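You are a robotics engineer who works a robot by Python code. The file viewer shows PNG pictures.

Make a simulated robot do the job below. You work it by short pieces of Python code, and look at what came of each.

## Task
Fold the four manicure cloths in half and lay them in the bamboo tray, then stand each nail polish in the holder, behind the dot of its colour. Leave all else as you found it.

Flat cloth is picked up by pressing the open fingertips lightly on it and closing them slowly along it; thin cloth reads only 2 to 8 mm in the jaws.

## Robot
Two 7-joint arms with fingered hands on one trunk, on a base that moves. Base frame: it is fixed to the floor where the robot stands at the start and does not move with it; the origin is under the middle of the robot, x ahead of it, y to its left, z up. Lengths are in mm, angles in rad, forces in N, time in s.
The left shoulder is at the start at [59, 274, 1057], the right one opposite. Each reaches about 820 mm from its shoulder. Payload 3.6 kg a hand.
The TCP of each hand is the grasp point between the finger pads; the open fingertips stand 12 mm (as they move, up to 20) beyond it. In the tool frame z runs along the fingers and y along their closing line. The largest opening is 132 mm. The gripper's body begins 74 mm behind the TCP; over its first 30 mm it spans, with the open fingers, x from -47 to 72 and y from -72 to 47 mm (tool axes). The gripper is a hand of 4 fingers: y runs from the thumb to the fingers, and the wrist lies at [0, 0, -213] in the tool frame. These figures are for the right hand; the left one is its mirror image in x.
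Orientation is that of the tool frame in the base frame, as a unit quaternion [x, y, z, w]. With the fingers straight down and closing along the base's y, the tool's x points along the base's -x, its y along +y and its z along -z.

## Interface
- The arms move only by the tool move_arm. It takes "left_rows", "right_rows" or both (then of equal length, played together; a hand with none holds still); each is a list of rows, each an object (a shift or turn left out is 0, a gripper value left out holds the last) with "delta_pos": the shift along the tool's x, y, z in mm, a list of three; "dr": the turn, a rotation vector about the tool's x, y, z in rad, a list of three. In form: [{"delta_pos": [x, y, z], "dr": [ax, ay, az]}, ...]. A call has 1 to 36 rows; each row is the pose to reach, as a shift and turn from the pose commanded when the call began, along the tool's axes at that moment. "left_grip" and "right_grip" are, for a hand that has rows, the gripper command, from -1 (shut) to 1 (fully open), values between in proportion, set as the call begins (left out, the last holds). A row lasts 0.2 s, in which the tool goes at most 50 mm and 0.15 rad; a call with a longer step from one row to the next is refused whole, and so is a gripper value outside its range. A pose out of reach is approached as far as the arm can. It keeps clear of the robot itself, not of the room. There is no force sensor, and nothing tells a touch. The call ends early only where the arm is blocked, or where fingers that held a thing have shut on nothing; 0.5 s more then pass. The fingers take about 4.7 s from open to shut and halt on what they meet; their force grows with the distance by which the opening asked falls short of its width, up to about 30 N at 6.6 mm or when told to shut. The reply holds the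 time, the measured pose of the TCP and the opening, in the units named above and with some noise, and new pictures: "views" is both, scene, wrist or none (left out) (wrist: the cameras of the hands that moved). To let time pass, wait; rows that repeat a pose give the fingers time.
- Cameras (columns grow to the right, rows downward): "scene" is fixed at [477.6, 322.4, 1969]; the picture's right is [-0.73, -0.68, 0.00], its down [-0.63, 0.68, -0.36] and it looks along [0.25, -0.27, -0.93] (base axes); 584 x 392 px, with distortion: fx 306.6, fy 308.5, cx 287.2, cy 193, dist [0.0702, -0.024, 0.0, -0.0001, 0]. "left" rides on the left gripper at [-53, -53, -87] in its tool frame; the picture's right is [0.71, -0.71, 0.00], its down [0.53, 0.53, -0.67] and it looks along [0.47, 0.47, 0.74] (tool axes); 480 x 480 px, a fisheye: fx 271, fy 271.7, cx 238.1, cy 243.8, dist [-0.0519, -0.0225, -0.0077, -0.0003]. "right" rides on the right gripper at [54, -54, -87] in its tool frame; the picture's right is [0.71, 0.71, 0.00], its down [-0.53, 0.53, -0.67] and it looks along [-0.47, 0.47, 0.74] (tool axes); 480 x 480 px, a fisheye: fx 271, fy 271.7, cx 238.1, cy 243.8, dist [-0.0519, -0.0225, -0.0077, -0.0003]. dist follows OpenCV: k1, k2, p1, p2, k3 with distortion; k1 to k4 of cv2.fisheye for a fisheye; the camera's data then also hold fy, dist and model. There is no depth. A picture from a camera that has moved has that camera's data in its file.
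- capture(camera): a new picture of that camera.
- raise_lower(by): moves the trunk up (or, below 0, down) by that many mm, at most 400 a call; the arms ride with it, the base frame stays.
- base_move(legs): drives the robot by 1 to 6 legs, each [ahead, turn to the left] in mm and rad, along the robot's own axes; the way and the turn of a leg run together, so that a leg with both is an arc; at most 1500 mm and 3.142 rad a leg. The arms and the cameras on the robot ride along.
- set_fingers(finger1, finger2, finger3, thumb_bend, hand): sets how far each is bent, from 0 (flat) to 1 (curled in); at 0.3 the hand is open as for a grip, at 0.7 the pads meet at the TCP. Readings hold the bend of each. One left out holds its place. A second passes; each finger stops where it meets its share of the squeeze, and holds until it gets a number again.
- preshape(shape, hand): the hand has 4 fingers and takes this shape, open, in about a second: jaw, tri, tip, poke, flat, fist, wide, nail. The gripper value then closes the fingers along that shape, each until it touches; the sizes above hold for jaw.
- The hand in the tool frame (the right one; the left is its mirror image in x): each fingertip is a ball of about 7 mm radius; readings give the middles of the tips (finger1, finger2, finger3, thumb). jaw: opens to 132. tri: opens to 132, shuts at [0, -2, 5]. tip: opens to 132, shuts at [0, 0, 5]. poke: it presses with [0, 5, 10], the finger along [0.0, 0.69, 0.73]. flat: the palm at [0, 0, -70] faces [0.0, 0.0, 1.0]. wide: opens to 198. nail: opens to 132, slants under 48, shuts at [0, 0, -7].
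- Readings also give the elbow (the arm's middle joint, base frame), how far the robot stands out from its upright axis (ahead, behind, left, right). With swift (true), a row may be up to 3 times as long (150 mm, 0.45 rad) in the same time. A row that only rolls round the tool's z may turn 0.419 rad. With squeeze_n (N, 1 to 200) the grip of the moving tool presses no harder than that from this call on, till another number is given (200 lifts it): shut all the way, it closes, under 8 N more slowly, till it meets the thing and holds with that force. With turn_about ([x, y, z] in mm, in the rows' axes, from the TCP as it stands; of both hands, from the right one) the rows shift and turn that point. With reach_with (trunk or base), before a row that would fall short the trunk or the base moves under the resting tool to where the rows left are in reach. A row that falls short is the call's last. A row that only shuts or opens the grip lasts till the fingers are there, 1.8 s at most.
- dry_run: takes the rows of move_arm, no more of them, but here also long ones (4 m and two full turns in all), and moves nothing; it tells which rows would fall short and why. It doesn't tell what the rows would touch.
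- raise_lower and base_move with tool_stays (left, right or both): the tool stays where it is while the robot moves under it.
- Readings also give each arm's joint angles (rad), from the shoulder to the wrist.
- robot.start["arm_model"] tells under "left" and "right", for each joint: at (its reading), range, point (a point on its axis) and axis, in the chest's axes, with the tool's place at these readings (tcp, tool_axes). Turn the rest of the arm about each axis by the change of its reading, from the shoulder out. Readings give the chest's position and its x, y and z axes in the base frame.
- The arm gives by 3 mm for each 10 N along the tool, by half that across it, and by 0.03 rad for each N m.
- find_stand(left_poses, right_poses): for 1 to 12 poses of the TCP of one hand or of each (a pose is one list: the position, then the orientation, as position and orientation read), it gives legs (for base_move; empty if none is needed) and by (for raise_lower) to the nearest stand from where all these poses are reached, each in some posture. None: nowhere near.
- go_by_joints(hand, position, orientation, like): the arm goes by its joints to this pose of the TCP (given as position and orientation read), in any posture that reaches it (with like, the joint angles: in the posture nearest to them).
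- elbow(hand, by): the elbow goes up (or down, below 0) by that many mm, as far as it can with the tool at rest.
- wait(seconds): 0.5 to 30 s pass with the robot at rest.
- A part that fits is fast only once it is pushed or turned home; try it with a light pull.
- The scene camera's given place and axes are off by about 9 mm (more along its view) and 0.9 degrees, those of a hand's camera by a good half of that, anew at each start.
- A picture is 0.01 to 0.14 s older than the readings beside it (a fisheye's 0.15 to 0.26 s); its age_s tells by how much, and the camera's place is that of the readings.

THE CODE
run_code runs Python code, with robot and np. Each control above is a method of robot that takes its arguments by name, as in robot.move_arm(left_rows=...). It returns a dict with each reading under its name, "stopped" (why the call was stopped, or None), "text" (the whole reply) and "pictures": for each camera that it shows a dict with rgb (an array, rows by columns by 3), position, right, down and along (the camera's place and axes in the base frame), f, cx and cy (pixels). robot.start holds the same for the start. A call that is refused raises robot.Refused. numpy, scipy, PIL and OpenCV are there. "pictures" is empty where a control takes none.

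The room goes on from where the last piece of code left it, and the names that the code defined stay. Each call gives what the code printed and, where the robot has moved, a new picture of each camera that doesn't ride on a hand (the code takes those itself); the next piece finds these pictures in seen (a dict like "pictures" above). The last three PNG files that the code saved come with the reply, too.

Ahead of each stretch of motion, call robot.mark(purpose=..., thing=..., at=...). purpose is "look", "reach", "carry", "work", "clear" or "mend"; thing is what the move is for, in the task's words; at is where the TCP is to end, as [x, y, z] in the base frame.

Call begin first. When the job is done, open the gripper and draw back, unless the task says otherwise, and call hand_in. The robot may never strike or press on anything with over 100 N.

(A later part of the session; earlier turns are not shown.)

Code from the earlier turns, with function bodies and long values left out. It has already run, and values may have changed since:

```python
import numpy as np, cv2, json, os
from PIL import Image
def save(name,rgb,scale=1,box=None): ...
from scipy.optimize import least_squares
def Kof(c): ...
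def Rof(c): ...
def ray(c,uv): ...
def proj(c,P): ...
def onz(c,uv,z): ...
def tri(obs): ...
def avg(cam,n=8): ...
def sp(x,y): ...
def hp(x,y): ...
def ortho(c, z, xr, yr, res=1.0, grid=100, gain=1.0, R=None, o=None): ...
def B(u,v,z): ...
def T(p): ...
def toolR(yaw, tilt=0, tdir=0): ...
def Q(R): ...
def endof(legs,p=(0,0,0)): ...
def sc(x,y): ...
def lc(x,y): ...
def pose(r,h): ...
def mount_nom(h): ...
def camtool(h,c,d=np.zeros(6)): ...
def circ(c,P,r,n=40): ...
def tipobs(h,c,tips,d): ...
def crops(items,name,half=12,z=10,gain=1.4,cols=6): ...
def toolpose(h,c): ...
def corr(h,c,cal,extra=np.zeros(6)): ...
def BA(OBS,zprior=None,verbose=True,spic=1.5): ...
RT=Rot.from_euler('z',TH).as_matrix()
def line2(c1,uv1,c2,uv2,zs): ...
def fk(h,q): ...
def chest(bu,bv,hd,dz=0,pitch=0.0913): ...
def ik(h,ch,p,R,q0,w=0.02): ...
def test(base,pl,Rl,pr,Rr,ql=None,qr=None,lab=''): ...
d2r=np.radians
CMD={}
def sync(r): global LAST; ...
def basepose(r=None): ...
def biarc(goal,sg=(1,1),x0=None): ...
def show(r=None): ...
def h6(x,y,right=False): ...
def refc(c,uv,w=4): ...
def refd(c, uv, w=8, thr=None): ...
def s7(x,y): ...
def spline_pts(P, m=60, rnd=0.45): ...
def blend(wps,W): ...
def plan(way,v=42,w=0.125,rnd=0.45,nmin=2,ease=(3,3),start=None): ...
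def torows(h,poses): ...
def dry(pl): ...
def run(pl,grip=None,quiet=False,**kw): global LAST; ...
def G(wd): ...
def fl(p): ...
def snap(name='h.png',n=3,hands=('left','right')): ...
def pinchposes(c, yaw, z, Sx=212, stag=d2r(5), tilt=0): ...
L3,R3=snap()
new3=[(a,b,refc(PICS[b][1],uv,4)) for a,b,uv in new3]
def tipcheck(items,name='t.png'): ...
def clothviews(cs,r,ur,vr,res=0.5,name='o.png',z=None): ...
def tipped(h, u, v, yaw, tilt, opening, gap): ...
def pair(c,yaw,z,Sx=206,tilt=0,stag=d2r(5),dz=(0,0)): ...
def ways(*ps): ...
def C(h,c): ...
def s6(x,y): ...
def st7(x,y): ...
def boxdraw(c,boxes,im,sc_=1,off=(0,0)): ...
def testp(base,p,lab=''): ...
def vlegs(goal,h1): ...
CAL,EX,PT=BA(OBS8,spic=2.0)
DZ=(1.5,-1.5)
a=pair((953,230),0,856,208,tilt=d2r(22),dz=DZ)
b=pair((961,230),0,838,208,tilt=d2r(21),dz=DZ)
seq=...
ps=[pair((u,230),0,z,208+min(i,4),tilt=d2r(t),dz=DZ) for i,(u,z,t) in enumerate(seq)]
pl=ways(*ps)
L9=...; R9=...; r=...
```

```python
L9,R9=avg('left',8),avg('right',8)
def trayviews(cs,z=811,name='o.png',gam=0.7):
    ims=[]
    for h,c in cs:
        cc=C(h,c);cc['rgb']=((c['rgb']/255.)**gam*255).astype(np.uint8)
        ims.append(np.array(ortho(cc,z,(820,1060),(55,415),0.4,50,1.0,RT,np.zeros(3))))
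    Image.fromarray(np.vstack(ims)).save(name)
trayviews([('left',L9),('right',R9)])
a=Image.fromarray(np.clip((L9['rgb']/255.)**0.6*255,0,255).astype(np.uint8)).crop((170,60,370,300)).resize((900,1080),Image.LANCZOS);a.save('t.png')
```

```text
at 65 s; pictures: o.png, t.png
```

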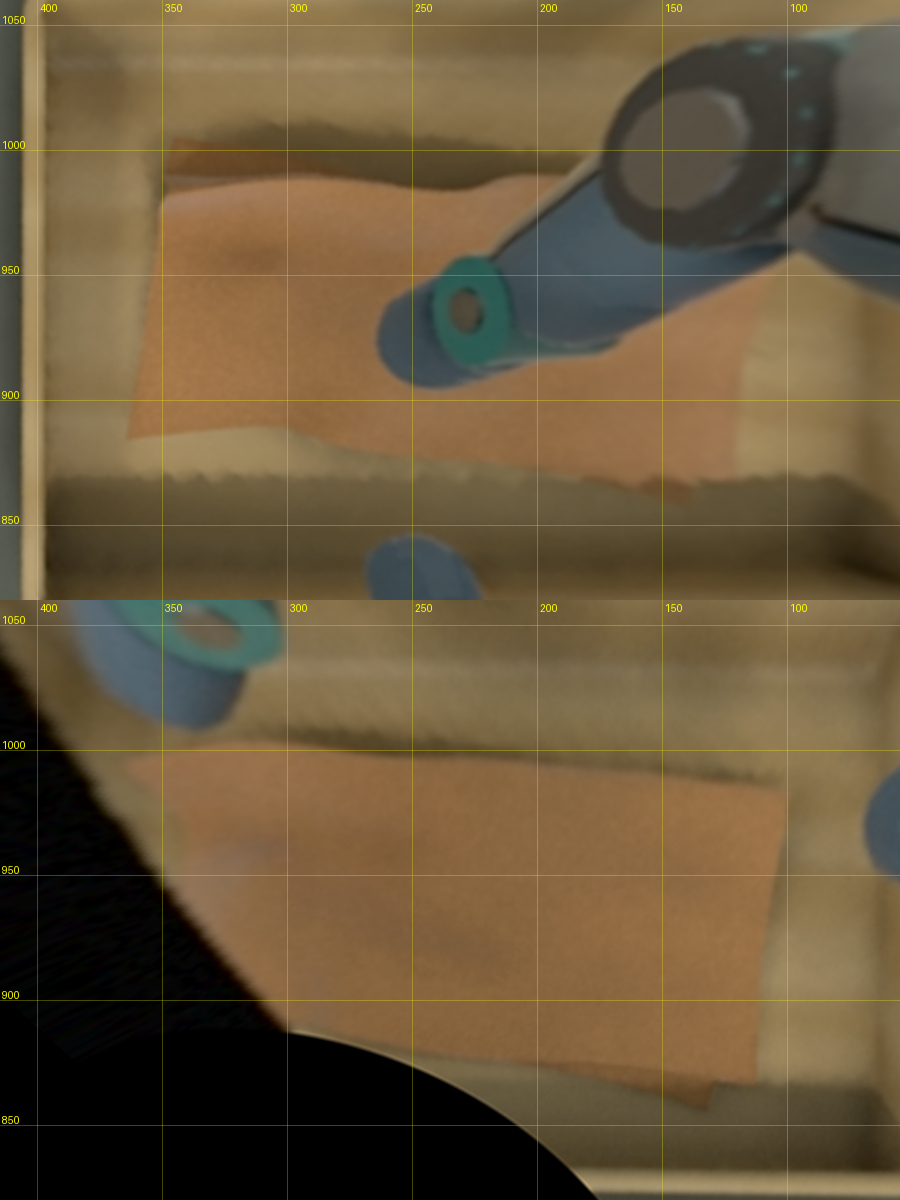

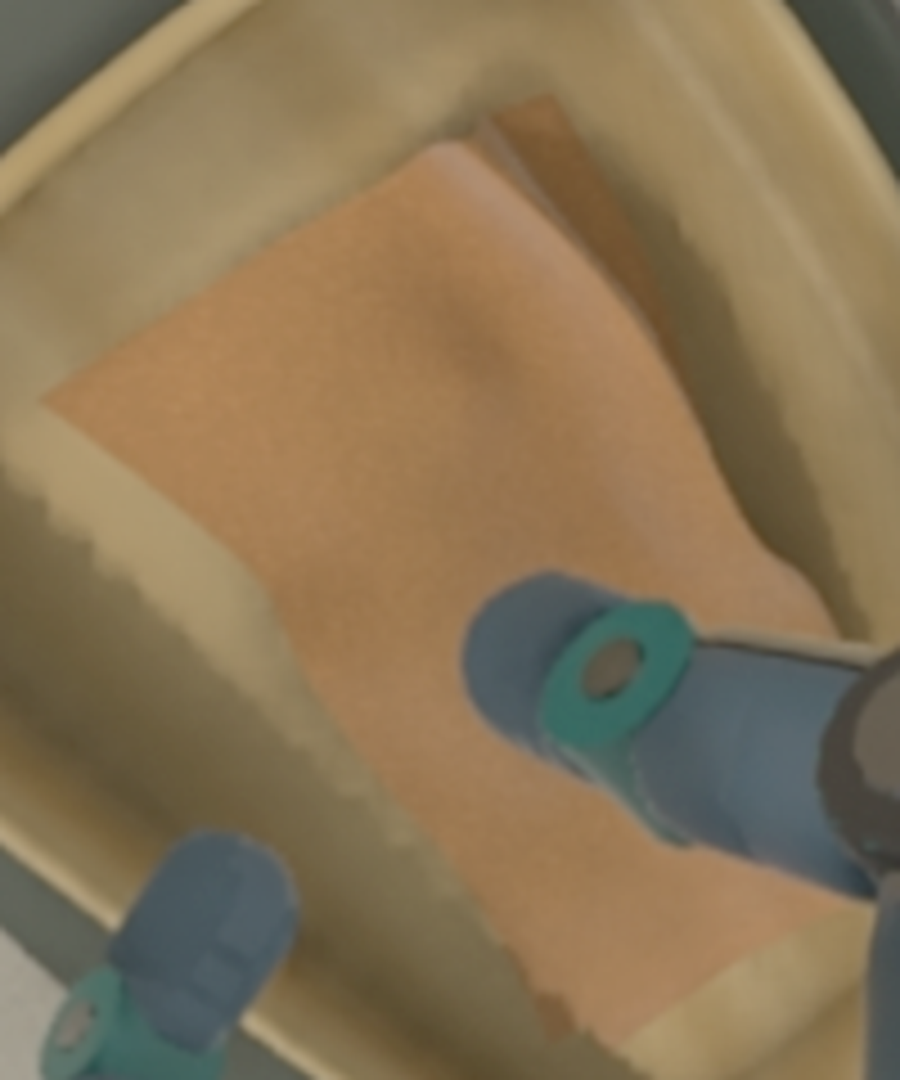

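```python
STG=d2r(13)
def ppair(c,yaw,zc,tilt,opening,gap,Sx=204,stag=STG):
    o=pair(c,yaw,0,Sx,tilt,stag)
    for h in o:
        p,R=o[h];low=min((R@[0,s*(opening/2+7),5])[2] for s in(1,-1))-7
        p[2]=zc[h]+(gap[h] if isinstance(gap,dict) else gap)-low
    return o
print([T(PT[k]) for k in('wFL','wFR','wNL','wNR')])
WC=np.array([648.,309.5]);WY=d2r(0.3);W_=50
ZC={'left':802.5,'right':800.3}
a=pair((700,295),WY,925,208,tilt=d2r(6),stag=d2r(11));b=ppair(WC+[-15,0],WY,ZC,d2r(3),W_,30)
pl=plan(ways(a,b),rnd=0.6)
if dry(pl):
    robot.mark(purpose='reach',thing='white manicure cloth',at=fl(B(633,309,815)))
    r=run(pl,grip=G(W_),squeeze_n=10)
    L10,R10=snap(n=3);r10=r
    clothviews([('scene',avg('scene',6)),('left',L10),('right',R10)],r,(490,810),(160,470),0.6)
```

```text
[array([780. , 437.7, 802.2]), array([783.3, 185.3, 802.3]), array([516. , 436.6, 802.2]), array([518.8, 185.1, 802.2])]
dry 10 ok
t 67.5 stopped None base [299.1 143.6   4.5] chest z 1031.2 0.0836
  left [631.8 411.8 846.1] cmd-meas [ 0.7 -0.3  0. ] z [0.054, -0.002, -0.999] yaw -166.7 w 49.3 bend [0.06, 0.55, 0.07, 0.55] tips [[-95.6, -0.4, -9.0], [0.3, 31.0, 4.4], [94.1, 0.3, -7.6], [-0.4, -32.4, 4.5]] q [1.81, 1.33, -1.67, 2.37, -1.49, 1.23, 1.52] elb [ 509.2  664.9 1149. ]
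  right [633.2 207.5 843.5] cmd-meas [0.4 0.  0.4] z [0.059, 0.001, -0.998] yaw 13.3 w 50.2 bend [0.05, 0.55, 0.05, 0.55] tips [[97.5, 1.1, -9.9], [0.5, 31.7, 5.0], [-96.5, -0.3, -9.3], [0.0, -32.9, 5.3]] q [1.81, 0.36, -1.4, 1.84, 1.64, -1.44, 1.69] elb [ 688.4  -71.  1098.9]
  note: ["left joints allow a turn about the tool's z of: [4.538, -1.396]", "right joints allow a turn about the tool's z of: [1.92, -4.538]"]
at 67 s; pictures: scene, h.png, o.png
```

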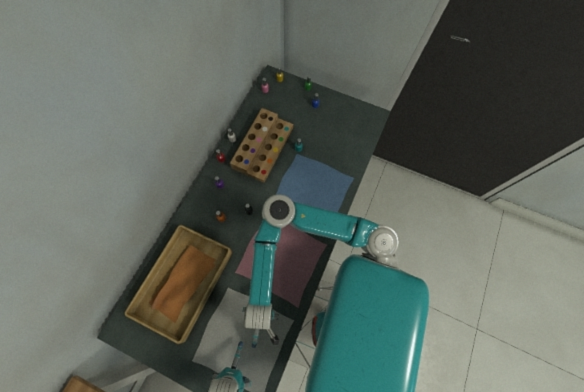

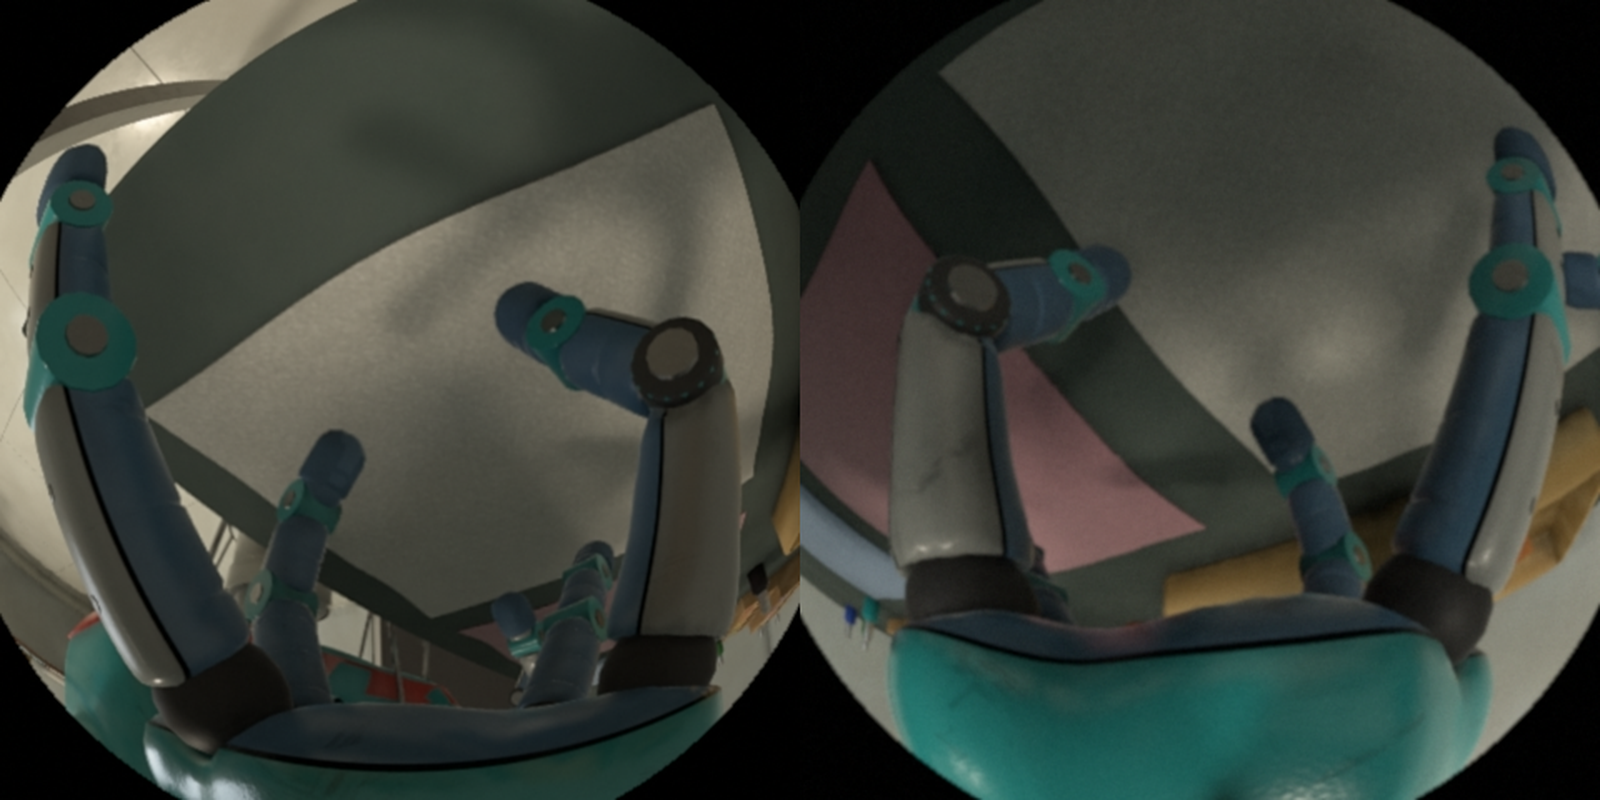

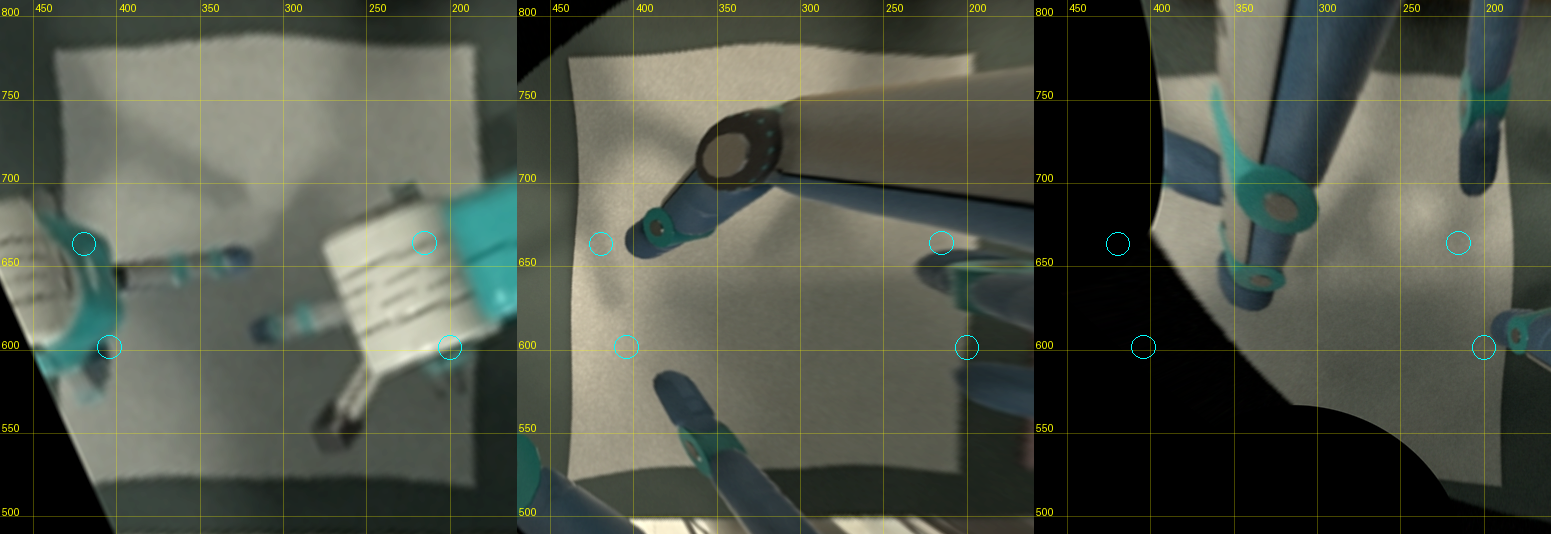

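```python
def locate(h,c,obs,verbose=True):
    # offset (true - told) of the hand from known points
    ob=[(PT[a] if isinstance(a,str) else a,uv) for a,uv in obs]
    f=lambda x:np.r_[((proj(corr(h,c,CAL,x),[o[0] for o in ob])-[o[1] for o in ob])/1.0).ravel(),x[:3]/5,x[3:]/0.005]
    s=least_squares(f,np.zeros(6));cov=np.linalg.inv(s.jac.T@s.jac)
    if verbose:print(h,'offset',T(s.x[:3]),'rot',np.round(np.degrees(s.x[3:]),2).tolist(),'sd',np.sqrt(np.diag(cov))[:3],'res',s.fun[:-6])
    return s.x
xl=locate('left',L10,[(a,refc(L10,uv)) for a,uv in[('wFL',h6(714,102)),('wNL',h6(145,407)),('wNR',h6(429,619))]])
xr=locate('right',R10,[(a,refc(R10,uv)) for a,uv in[('wNR',h6(938,73,1)),('pNL',h6(870,159,1)),('pFL',h6(1207,528,1))]])
xl3=locate('left',L3,[(a,uv) for a,b,uv in new3 if b=='L3'])
```

```text
left offset [-0.2 -1.3  5.6] rot [-0.26, 0.1, 0.2] sd [1.  0.7 0.8] res [-0.4  0.  -0.1 -0.1  0.7  0.9]
right offset [4.5 0.1 9.5] rot [-0.06, 0.1, 0.27] sd [0.8 0.8 1.1] res [-0.1 -0.2 -0.3  0.4  0.7 -0.2]
left offset [-1.3 -0.7 -3.1] rot [-0.02, -0.0, -0.01] sd [1.  0.7 0.8] res [-0.1  0.1  0.  -0.1 -0.   0.1]
at 67 s; pictures: none, as the robot has not moved
```

```python
def adj(o,off):
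    return {h:(o[h][0]-np.r_[off[h][:2],0],o[h][1]) for h in o}
OFF={'left':xl[:3],'right':xr[:3]}
ZC={'left':796.6,'right':792.0}
WC=np.array([649.,312])
b=adj(ppair(WC+[-16,0],WY,ZC,d2r(3),W_,-1.2,Sx=200),OFF)
pl=plan(ways(b),v=14,ease=(2,4))
r=run(pl)
```

```text
t 68.9 stopped None base [299.1 143.6   4.5] chest z 1032.3 0.0813
  left [630.7 412.2 814.6] cmd-meas [ 2.   1.1 -5.6] z [0.049, -0.0, -0.999] yaw -166.8 w 51.8 bend [0.06, 0.56, 0.07, 0.55] tips [[-95.6, -0.4, -9.0], [0.2, 30.0, 2.9], [94.1, 0.3, -7.6], [-0.4, -32.4, 4.5]] q [1.73, 1.29, -1.7, 2.36, -1.59, 1.18, 1.54] elb [ 519.3  663.8 1133. ]
  right [627.7 210.3 812. ] cmd-meas [ 1.3  1.6 -7.6] z [0.047, -0.006, -0.999] yaw 13.5 w 51.5 bend [0.05, 0.55, 0.05, 0.54] tips [[97.5, 1.1, -9.9], [0.5, 31.7, 5.0], [-96.5, -0.3, -9.3], [0.2, -29.0, 4.1]] q [1.77, 0.32, -1.46, 1.82, 1.59, -1.39, 1.7] elb [ 688.7  -62.5 1082.2]
  note: ["left joints allow a turn about the tool's z of: [4.538, -1.396]", "right joints allow a turn about the tool's z of: [1.222, -4.712]"]
at 69 s; pictures: scene
```

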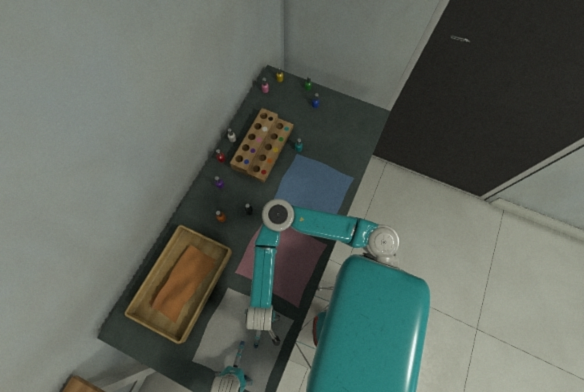

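```python
ZC={'left':803.0,'right':799.8};OFF={'left':np.zeros(3),'right':np.zeros(3)}
b=ppair(WC+[-18,0],WY,ZC,d2r(3),W_,-1.2,Sx=200)
b['right'][0][:2]-=B(3,0,0)[:2]
r=run(plan(ways(b),v=14,ease=(1,2)))
print(robot.capture(camera='left')['text'],robot.capture(camera='left')['taken'])
L11,R11=snap(n=2)
clothviews([('scene',avg('scene',6)),('left',L11),('right',R11)],r,(490,810),(160,470),0.6)
```

```text
t 69.7 stopped None base [299.2 143.6   4.5] chest z 1032.0 0.0831
  left [631.1 412.3 817.5] cmd-meas [-0.6 -0.3 -2.1] z [0.049, -0.0, -0.999] yaw -166.8 w 46.7 bend [0.06, 0.56, 0.06, 0.55] tips [[-95.6, -0.4, -9.0], [0.0, 29.5, 5.8], [95.2, 0.2, -7.8], [-0.4, -32.4, 4.5]] q [1.73, 1.3, -1.7, 2.37, -1.58, 1.19, 1.55] elb [ 518.6  664.3 1134. ]
  right [629.8 210.8 814.3] cmd-meas [-1.3  1.2 -2.1] z [0.052, -0.006, -0.999] yaw 13.4 w 48.3 bend [0.05, 0.55, 0.05, 0.56] tips [[97.5, 1.1, -9.9], [0.5, 31.7, 5.0], [-96.5, -0.3, -9.3], [-0.2, -30.2, 6.7]] q [1.78, 0.33, -1.45, 1.83, 1.59, -1.4, 1.7] elb [ 688.7  -62.6 1083.9]
  note: ["left joints allow a turn about the tool's z of: [4.538, -1.396]", "right joints allow a turn about the tool's z of: [1.222, -4.712]"]
taken
at 70 s; pictures: scene, h.png, o.png
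```

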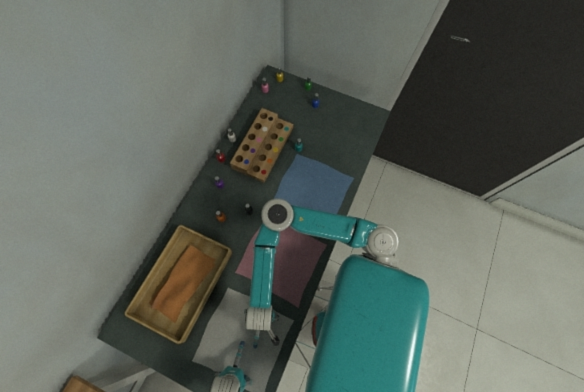

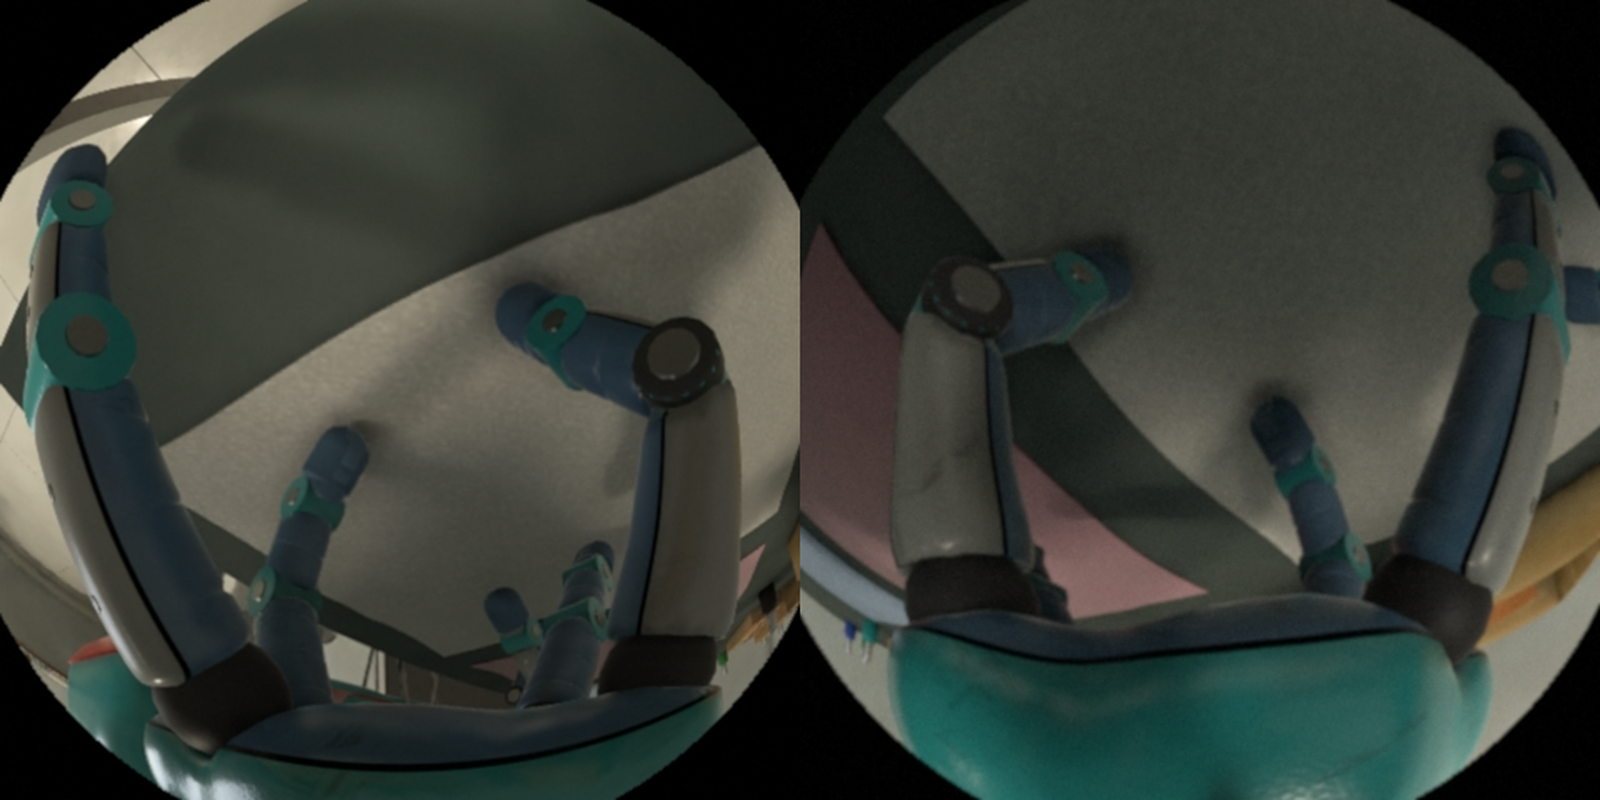

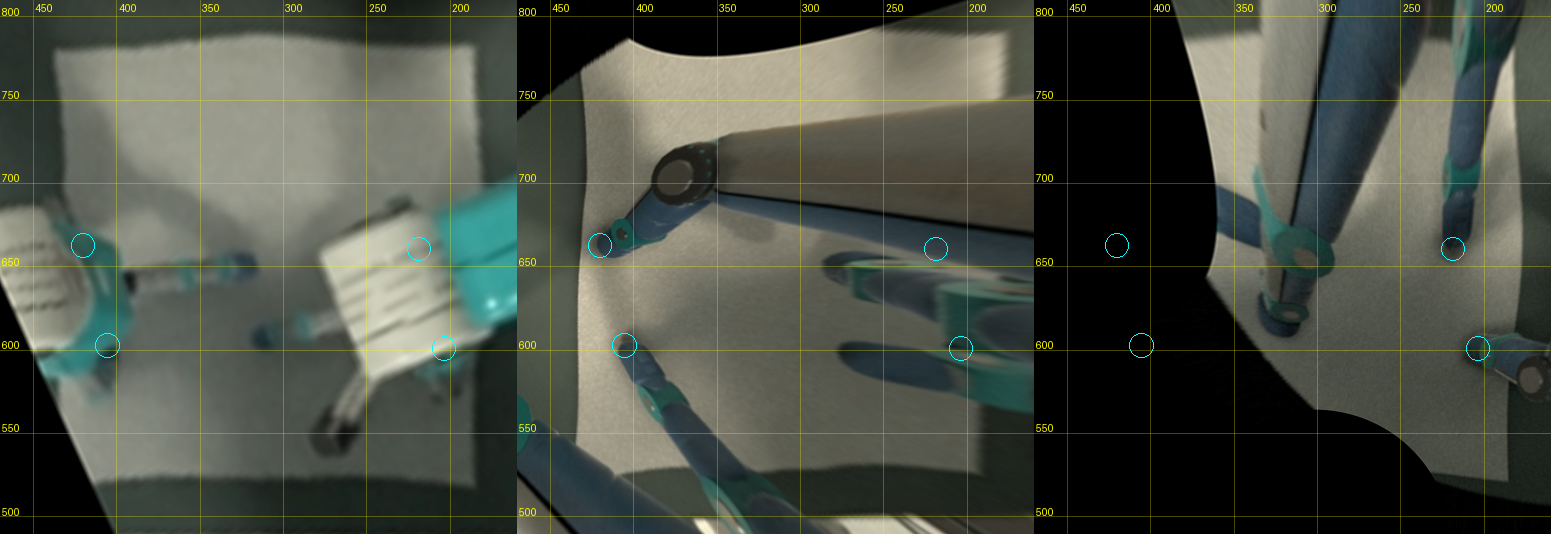

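```python
robot.mark(purpose='work',thing='white manicure cloth',at=fl(B(661,311,815)))
tg={h:(CMD[h][0]+B(31,0,0.7),CMD[h][1]) for h in CMD}
pl=plan(ways(tg),v=7,ease=(2,3))
r=run(pl)
L11,R11=snap(n=1)
clothviews([('scene',avg('scene',6)),('left',L11),('right',R11)],r,(490,810),(160,470),0.6)
```

```text
t 71.4 stopped None base [299.1 143.6   4.5] chest z 1031.2 0.0837
  left [661.  411.9 816.2] cmd-meas [ 0.5  0.1 -0.1] z [0.049, -0.0, -0.999] yaw -166.8 w 46.7 bend [0.06, 0.58, 0.06, 0.55] tips [[-95.6, -0.4, -9.0], [-0.6, 26.5, 3.8], [95.2, 0.2, -7.8], [-0.4, -32.4, 4.5]] q [1.74, 1.25, -1.71, 2.25, -1.54, 1.18, 1.47] elb [ 530.4  655.2 1133.1]
  right [659.5 211.8 813.2] cmd-meas [ 0.   0.2 -0.3] z [0.055, -0.003, -0.998] yaw 13.2 w 49.3 bend [0.05, 0.55, 0.05, 0.56] tips [[97.5, 1.1, -9.9], [0.5, 31.7, 5.0], [-96.5, -0.3, -9.3], [0.3, -28.1, 4.0]] q [1.76, 0.34, -1.45, 1.74, 1.59, -1.4, 1.61] elb [ 690.2  -68.4 1080.2]
  note: ["left joints allow a turn about the tool's z of: [4.363, -1.396]", "right joints allow a turn about the tool's z of: [1.396, -4.538]"]
at 72 s; pictures: scene, h.png, o.png
```

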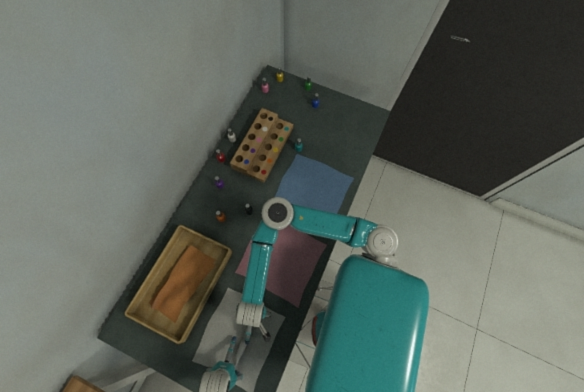

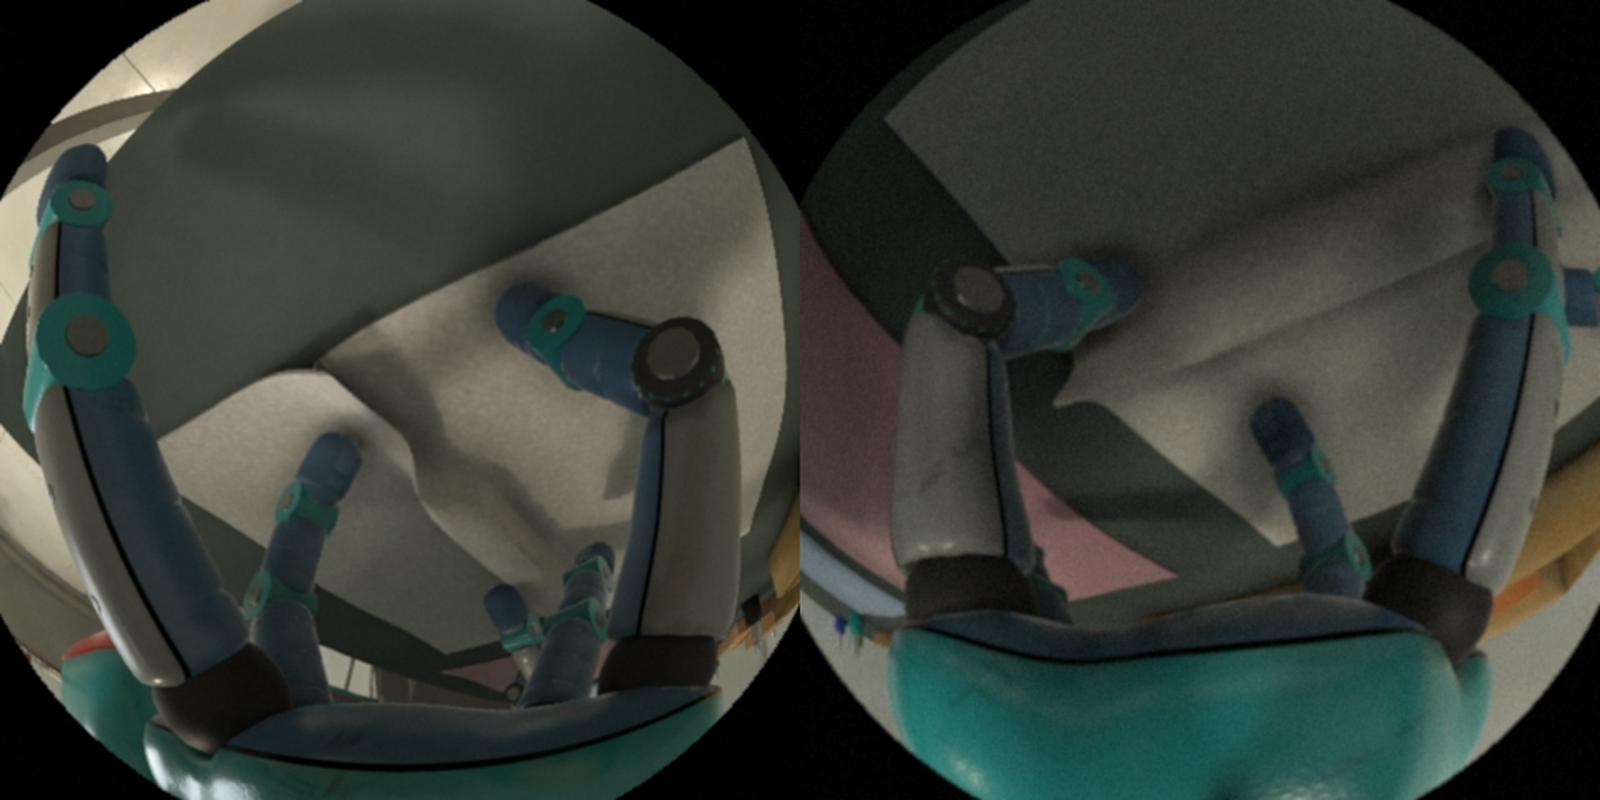

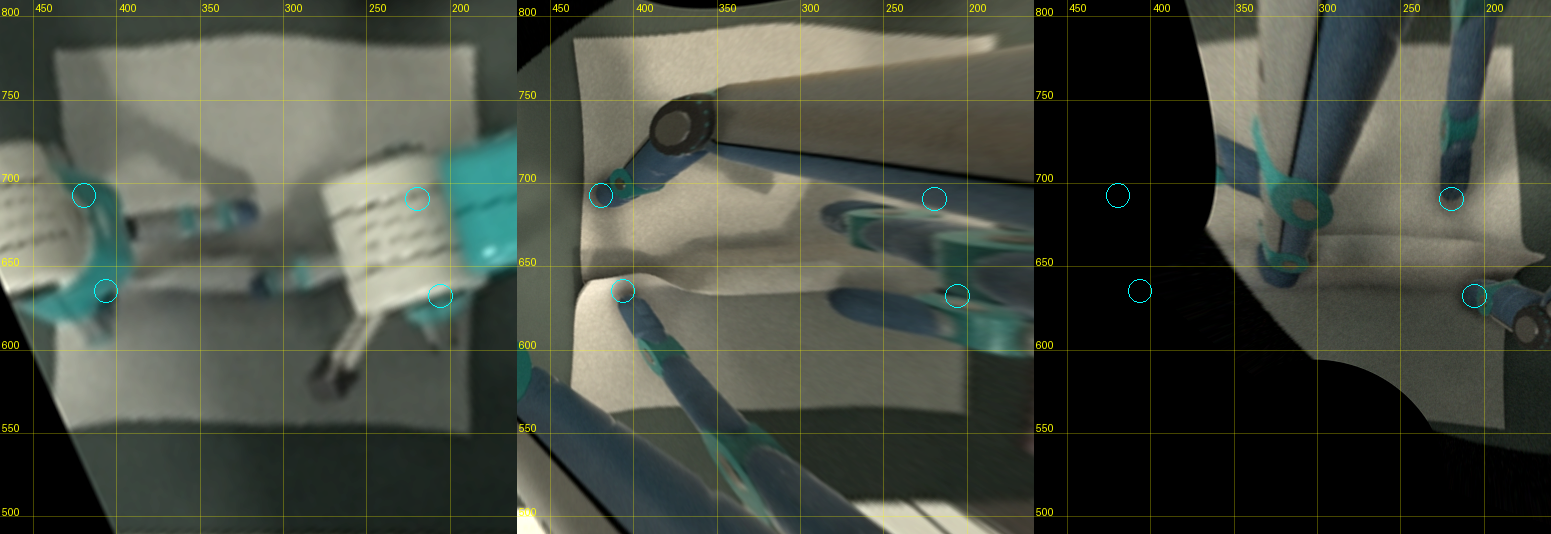

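```python
ZC={'left':803.2,'right':800.1}
def seqp(seq,c0,yaw,Sx=200,sh={'left':0,'right':0}):
    ps=[]
    for du,t,o,g in seq:
        d=np.array([np.cos(yaw),np.sin(yaw)])
        p=ppair(np.array(c0)+d*du,yaw,ZC,d2r(t),o,g,Sx=Sx)
        ps.append({h:(p[h][0]+B(*(d*sh[h]),0),p[h][1]) for h in p})
    return ways(*ps)
seq=[(661,3,50,-1.2),(656,3,50,-1.2),(650,3,50,-1.2),(646,3,50,-1.2),(647,1.5,50,2),(652,-1.5,50,2),(654,-3,50,0.5),(653,-3,50,-1.2),(648,-3,50,-1.2),(642,-3,50,-1.2),(636,-3,50,-1.2),(633,-3,50,-1.2),(635,-2,50,2.5),(642,-0.5,50,3),(648,0,50,3)]
pl=seqp(seq,(0,WC[1]-650*np.sin(WY)),WY,sh={'left':0.5,'right':-1})
r=run(pl)
L11,R11=snap(n=1)
clothviews([('scene',avg('scene',6)),('left',L11),('right',R11)],r,(490,810),(160,470),0.6)
```

```text
t 75.0 stopped None base [299.1 143.6   4.5] chest z 1031.0 0.0837
  left [648.1 411.9 818.7] cmd-meas [-0.2  0.1 -0.5] z [0.003, -0.003, -1.0] yaw -166.9 w 50.2 bend [0.06, 0.55, 0.06, 0.55] tips [[-96.1, 0.5, -9.4], [0.4, 30.4, 5.2], [94.2, -0.5, -8.0], [-0.4, -32.4, 4.5]] q [1.74, 1.26, -1.69, 2.26, -1.49, 1.21, 1.46] elb [ 527.8  657.  1132. ]
  right [647.3 211.8 815. ] cmd-meas [0.3 0.2 0.1] z [0.001, -0.004, -1.0] yaw 13.0 w 50.6 bend [0.05, 0.55, 0.05, 0.54] tips [[97.5, 1.1, -9.9], [-0.2, 31.4, 4.3], [-96.5, -0.3, -9.3], [0.0, -32.2, 5.4]] q [1.76, 0.34, -1.44, 1.75, 1.65, -1.39, 1.6] elb [ 690.   -69.5 1080. ]
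  note: ["left joints allow a turn about the tool's z of: [4.363, -1.571]", "right joints allow a turn about the tool's z of: [1.396, -4.538]"]
at 75 s; pictures: scene, h.png, o.png
```

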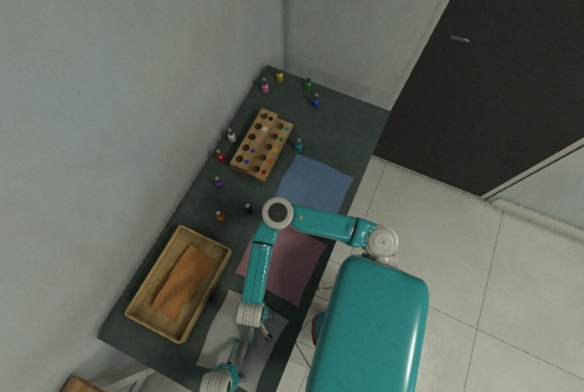

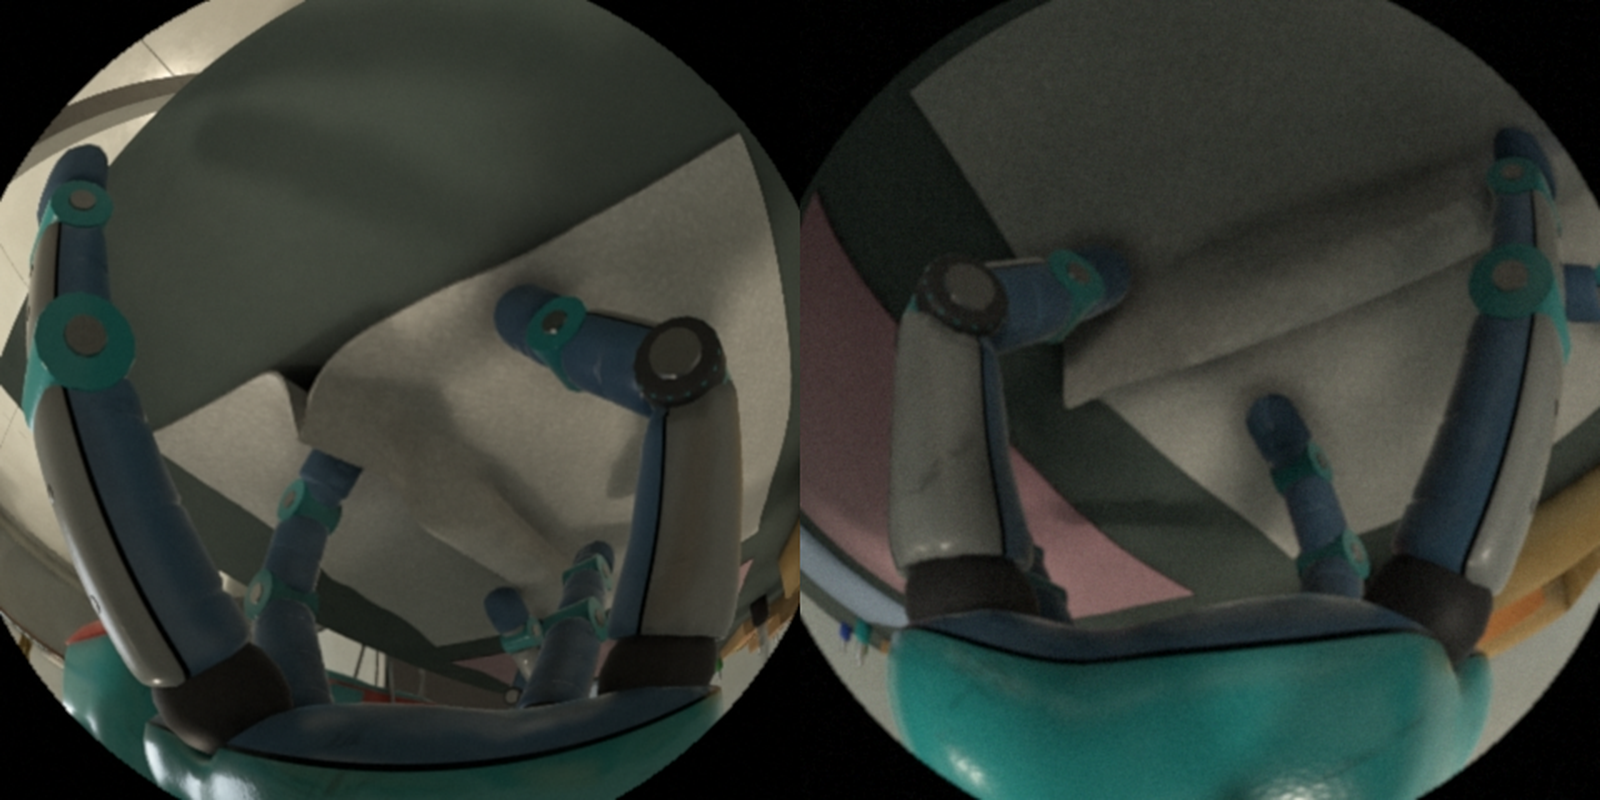

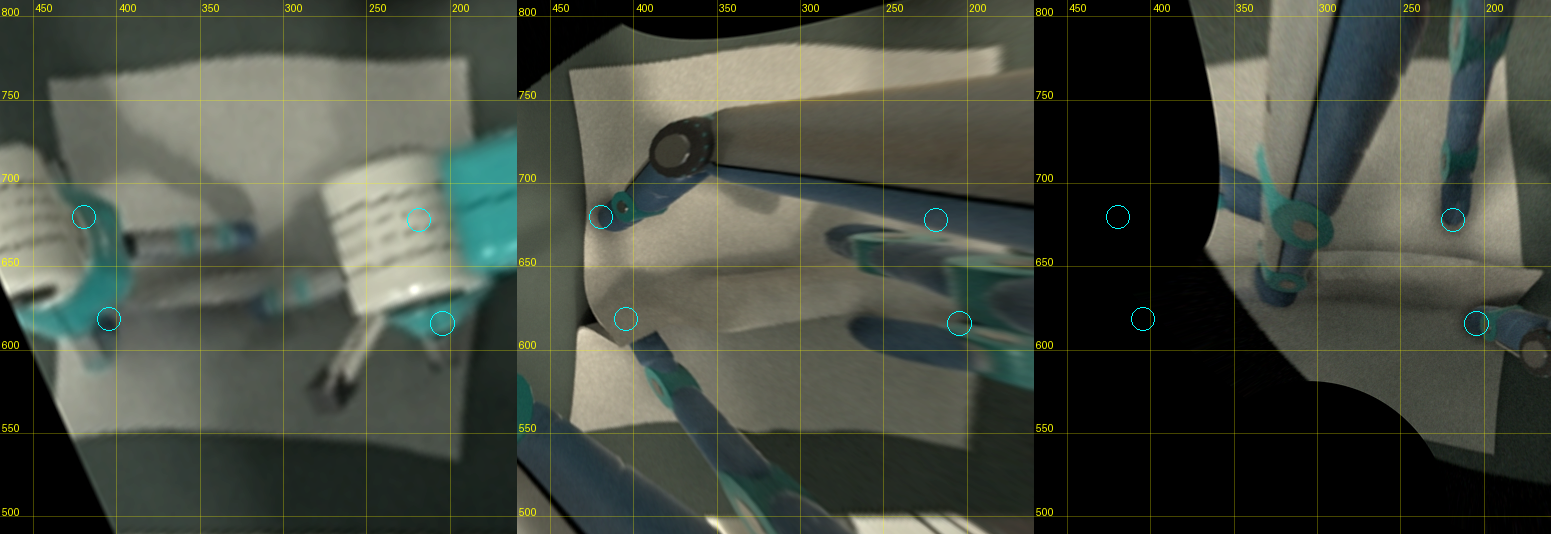

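```python
seq=[(644,0,50,3),(641,0,45,3)]+[(640,0,40,3)]*8
pl=seqp(seq,(0,WC[1]-650*np.sin(WY)-1),WY,sh={'left':-2,'right':1})
r=run(pl,grip=-1,squeeze_n=10)
L11,R11=snap(n=1)
```

```text
t 77.5 stopped None base [299.1 143.6   4.5] chest z 1031.2 0.0836
  left [637.7 411.2 819.7] cmd-meas [-0.2 -0.3 -1.5] z [0.003, -0.003, -1.0] yaw -166.9 w 0.0 bend [0.07, 0.67, 0.08, 0.7] tips [[-95.0, 0.7, -8.7], [0.1, 7.5, 8.4], [92.6, -0.4, -5.5], [-0.4, -5.3, 7.0]] q [1.76, 1.27, -1.72, 2.3, -1.5, 1.19, 1.48] elb [ 525.1  658.  1138. ]
  right [642.  210.5 816. ] cmd-meas [-0.5  0.5 -0.9] z [0.003, -0.003, -1.0] yaw 13.0 w 0.0 bend [0.05, 0.67, 0.05, 0.7] tips [[97.5, 1.1, -9.9], [0.4, 4.3, 8.9], [-96.5, -0.3, -9.3], [0.1, -8.9, 8.2]] q [1.76, 0.35, -1.44, 1.77, 1.64, -1.39, 1.62] elb [ 690.8  -69.5 1081.1]
  note: ["left joints allow a turn about the tool's z of: [4.363, -1.396]", "right joints allow a turn about the tool's z of: [1.396, -4.538]"]
at 77 s; pictures: scene, h.png
```

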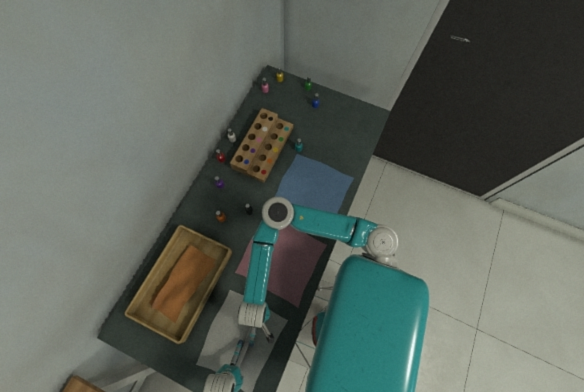

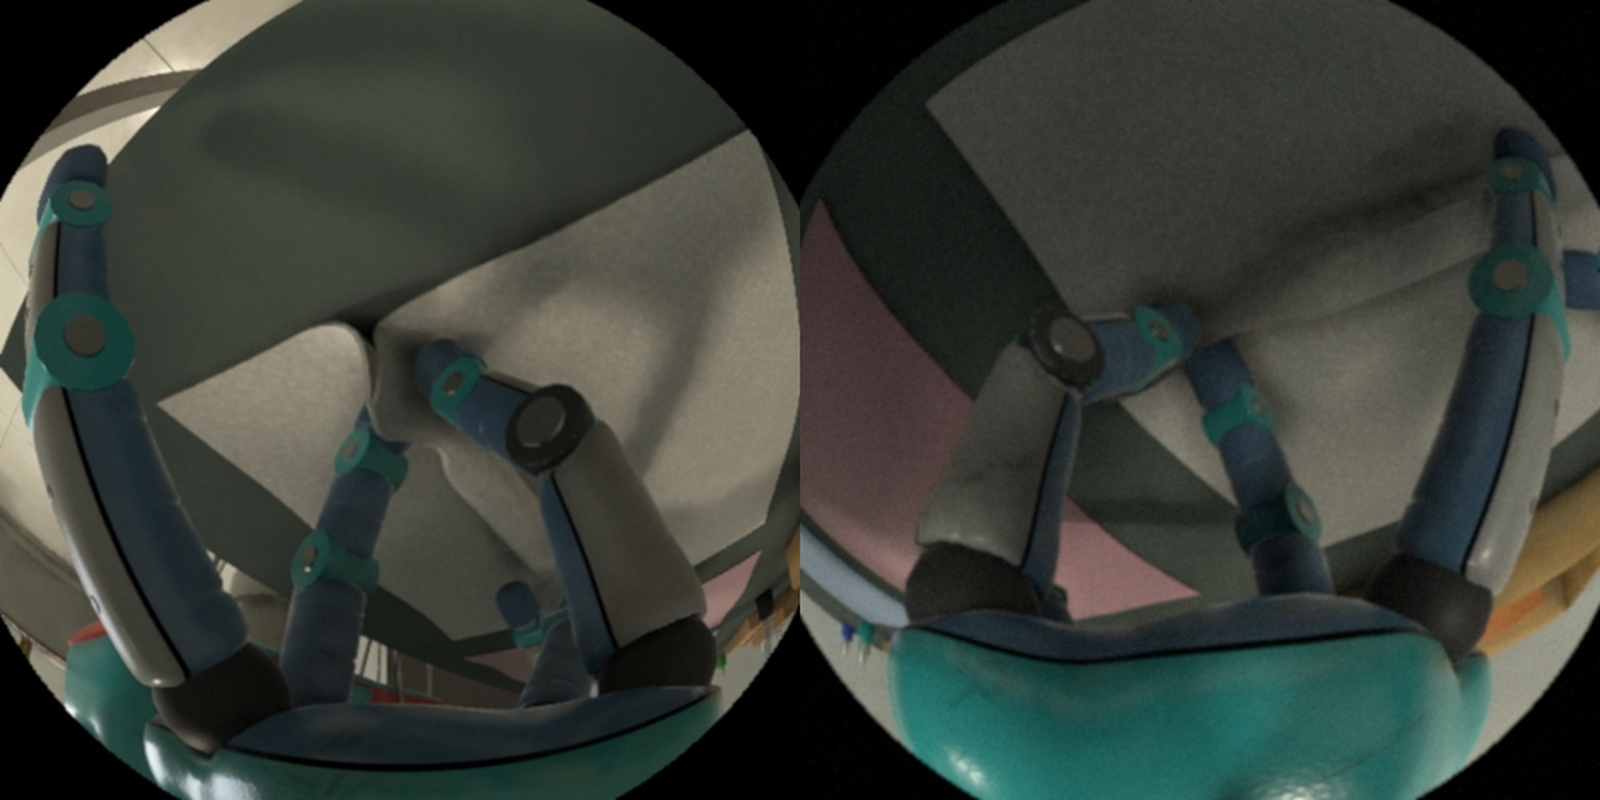

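```python
robot.mark(purpose='carry',thing='white manicure cloth',at=fl(B(965,236,845)))
DZ=(1.5,-1.5)
a=pair((645,309),d2r(-0.5),960,201,tilt=d2r(2),stag=d2r(7),dz=DZ);b=pair((760,265),0,1030,202,tilt=d2r(8),dz=DZ);c=pair((866,236),0,1030,202,tilt=d2r(12),dz=DZ);d=pair((866,236),0,985,202,tilt=d2r(14),dz=DZ)
pl=plan(ways(a,b,c,d),v=36,ease=(5,6),rnd=[(0.4,0.5),(0.5,0.5),(0.3,0.7)])
print([(int(T(p)[0]),int(p[2])) for p,R in pl['left']])
if dry(pl):
    r=run(pl)
    L12,R12=snap(n=2);S12=avg('scene',8);save('s.png',S12['rgb'],6,(110,210,260,370))
```

```text
[(637, 824), (638, 838), (639, 858), (641, 884), (644, 917), (654, 948), (674, 974), (699, 994), (726, 1009), (755, 1021), (785, 1029), (817, 1031), (844, 1030), (861, 1018), (865, 1003), (866, 992), (866, 986)]
dry 17 ok
t 81.2 stopped None base [299.1 143.6   4.5] chest z 1030.7 0.0844
  left [866.  337.1 986.8] cmd-meas [-0.  -0.1 -0.3] z [0.241, -0.001, -0.97] yaw -174.6 w 0.0 bend [0.28, 0.67, 0.28, 0.7] tips [[-75.7, -0.3, 3.1], [0.4, 6.4, 7.9], [74.4, -0.8, 3.8], [-0.4, -5.3, 7.0]] q [2.0, 0.83, -1.56, 1.36, -1.31, 1.41, 0.94] elb [ 600.7  533.2 1183. ]
  right [866.  134.7 983.7] cmd-meas [ 0.   0.3 -0.2] z [0.24, -0.0, -0.971] yaw 5.1 w 0.0 bend [0.28, 0.68, 0.27, 0.7] tips [[74.7, -0.9, 4.3], [0.2, 2.5, 8.0], [-74.9, -0.7, 4.1], [-0.2, -9.5, 8.2]] q [1.92, 0.56, -1.32, 1.24, 1.64, -1.59, 1.09] elb [ 680.8 -119.8 1152.1]
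  note: ["left joints allow a turn about the tool's z of: [3.84, -2.094]", "right joints allow a turn about the tool's z of: [1.92, -4.014]"]
at 83 s; pictures: scene, h.png, s.png
```

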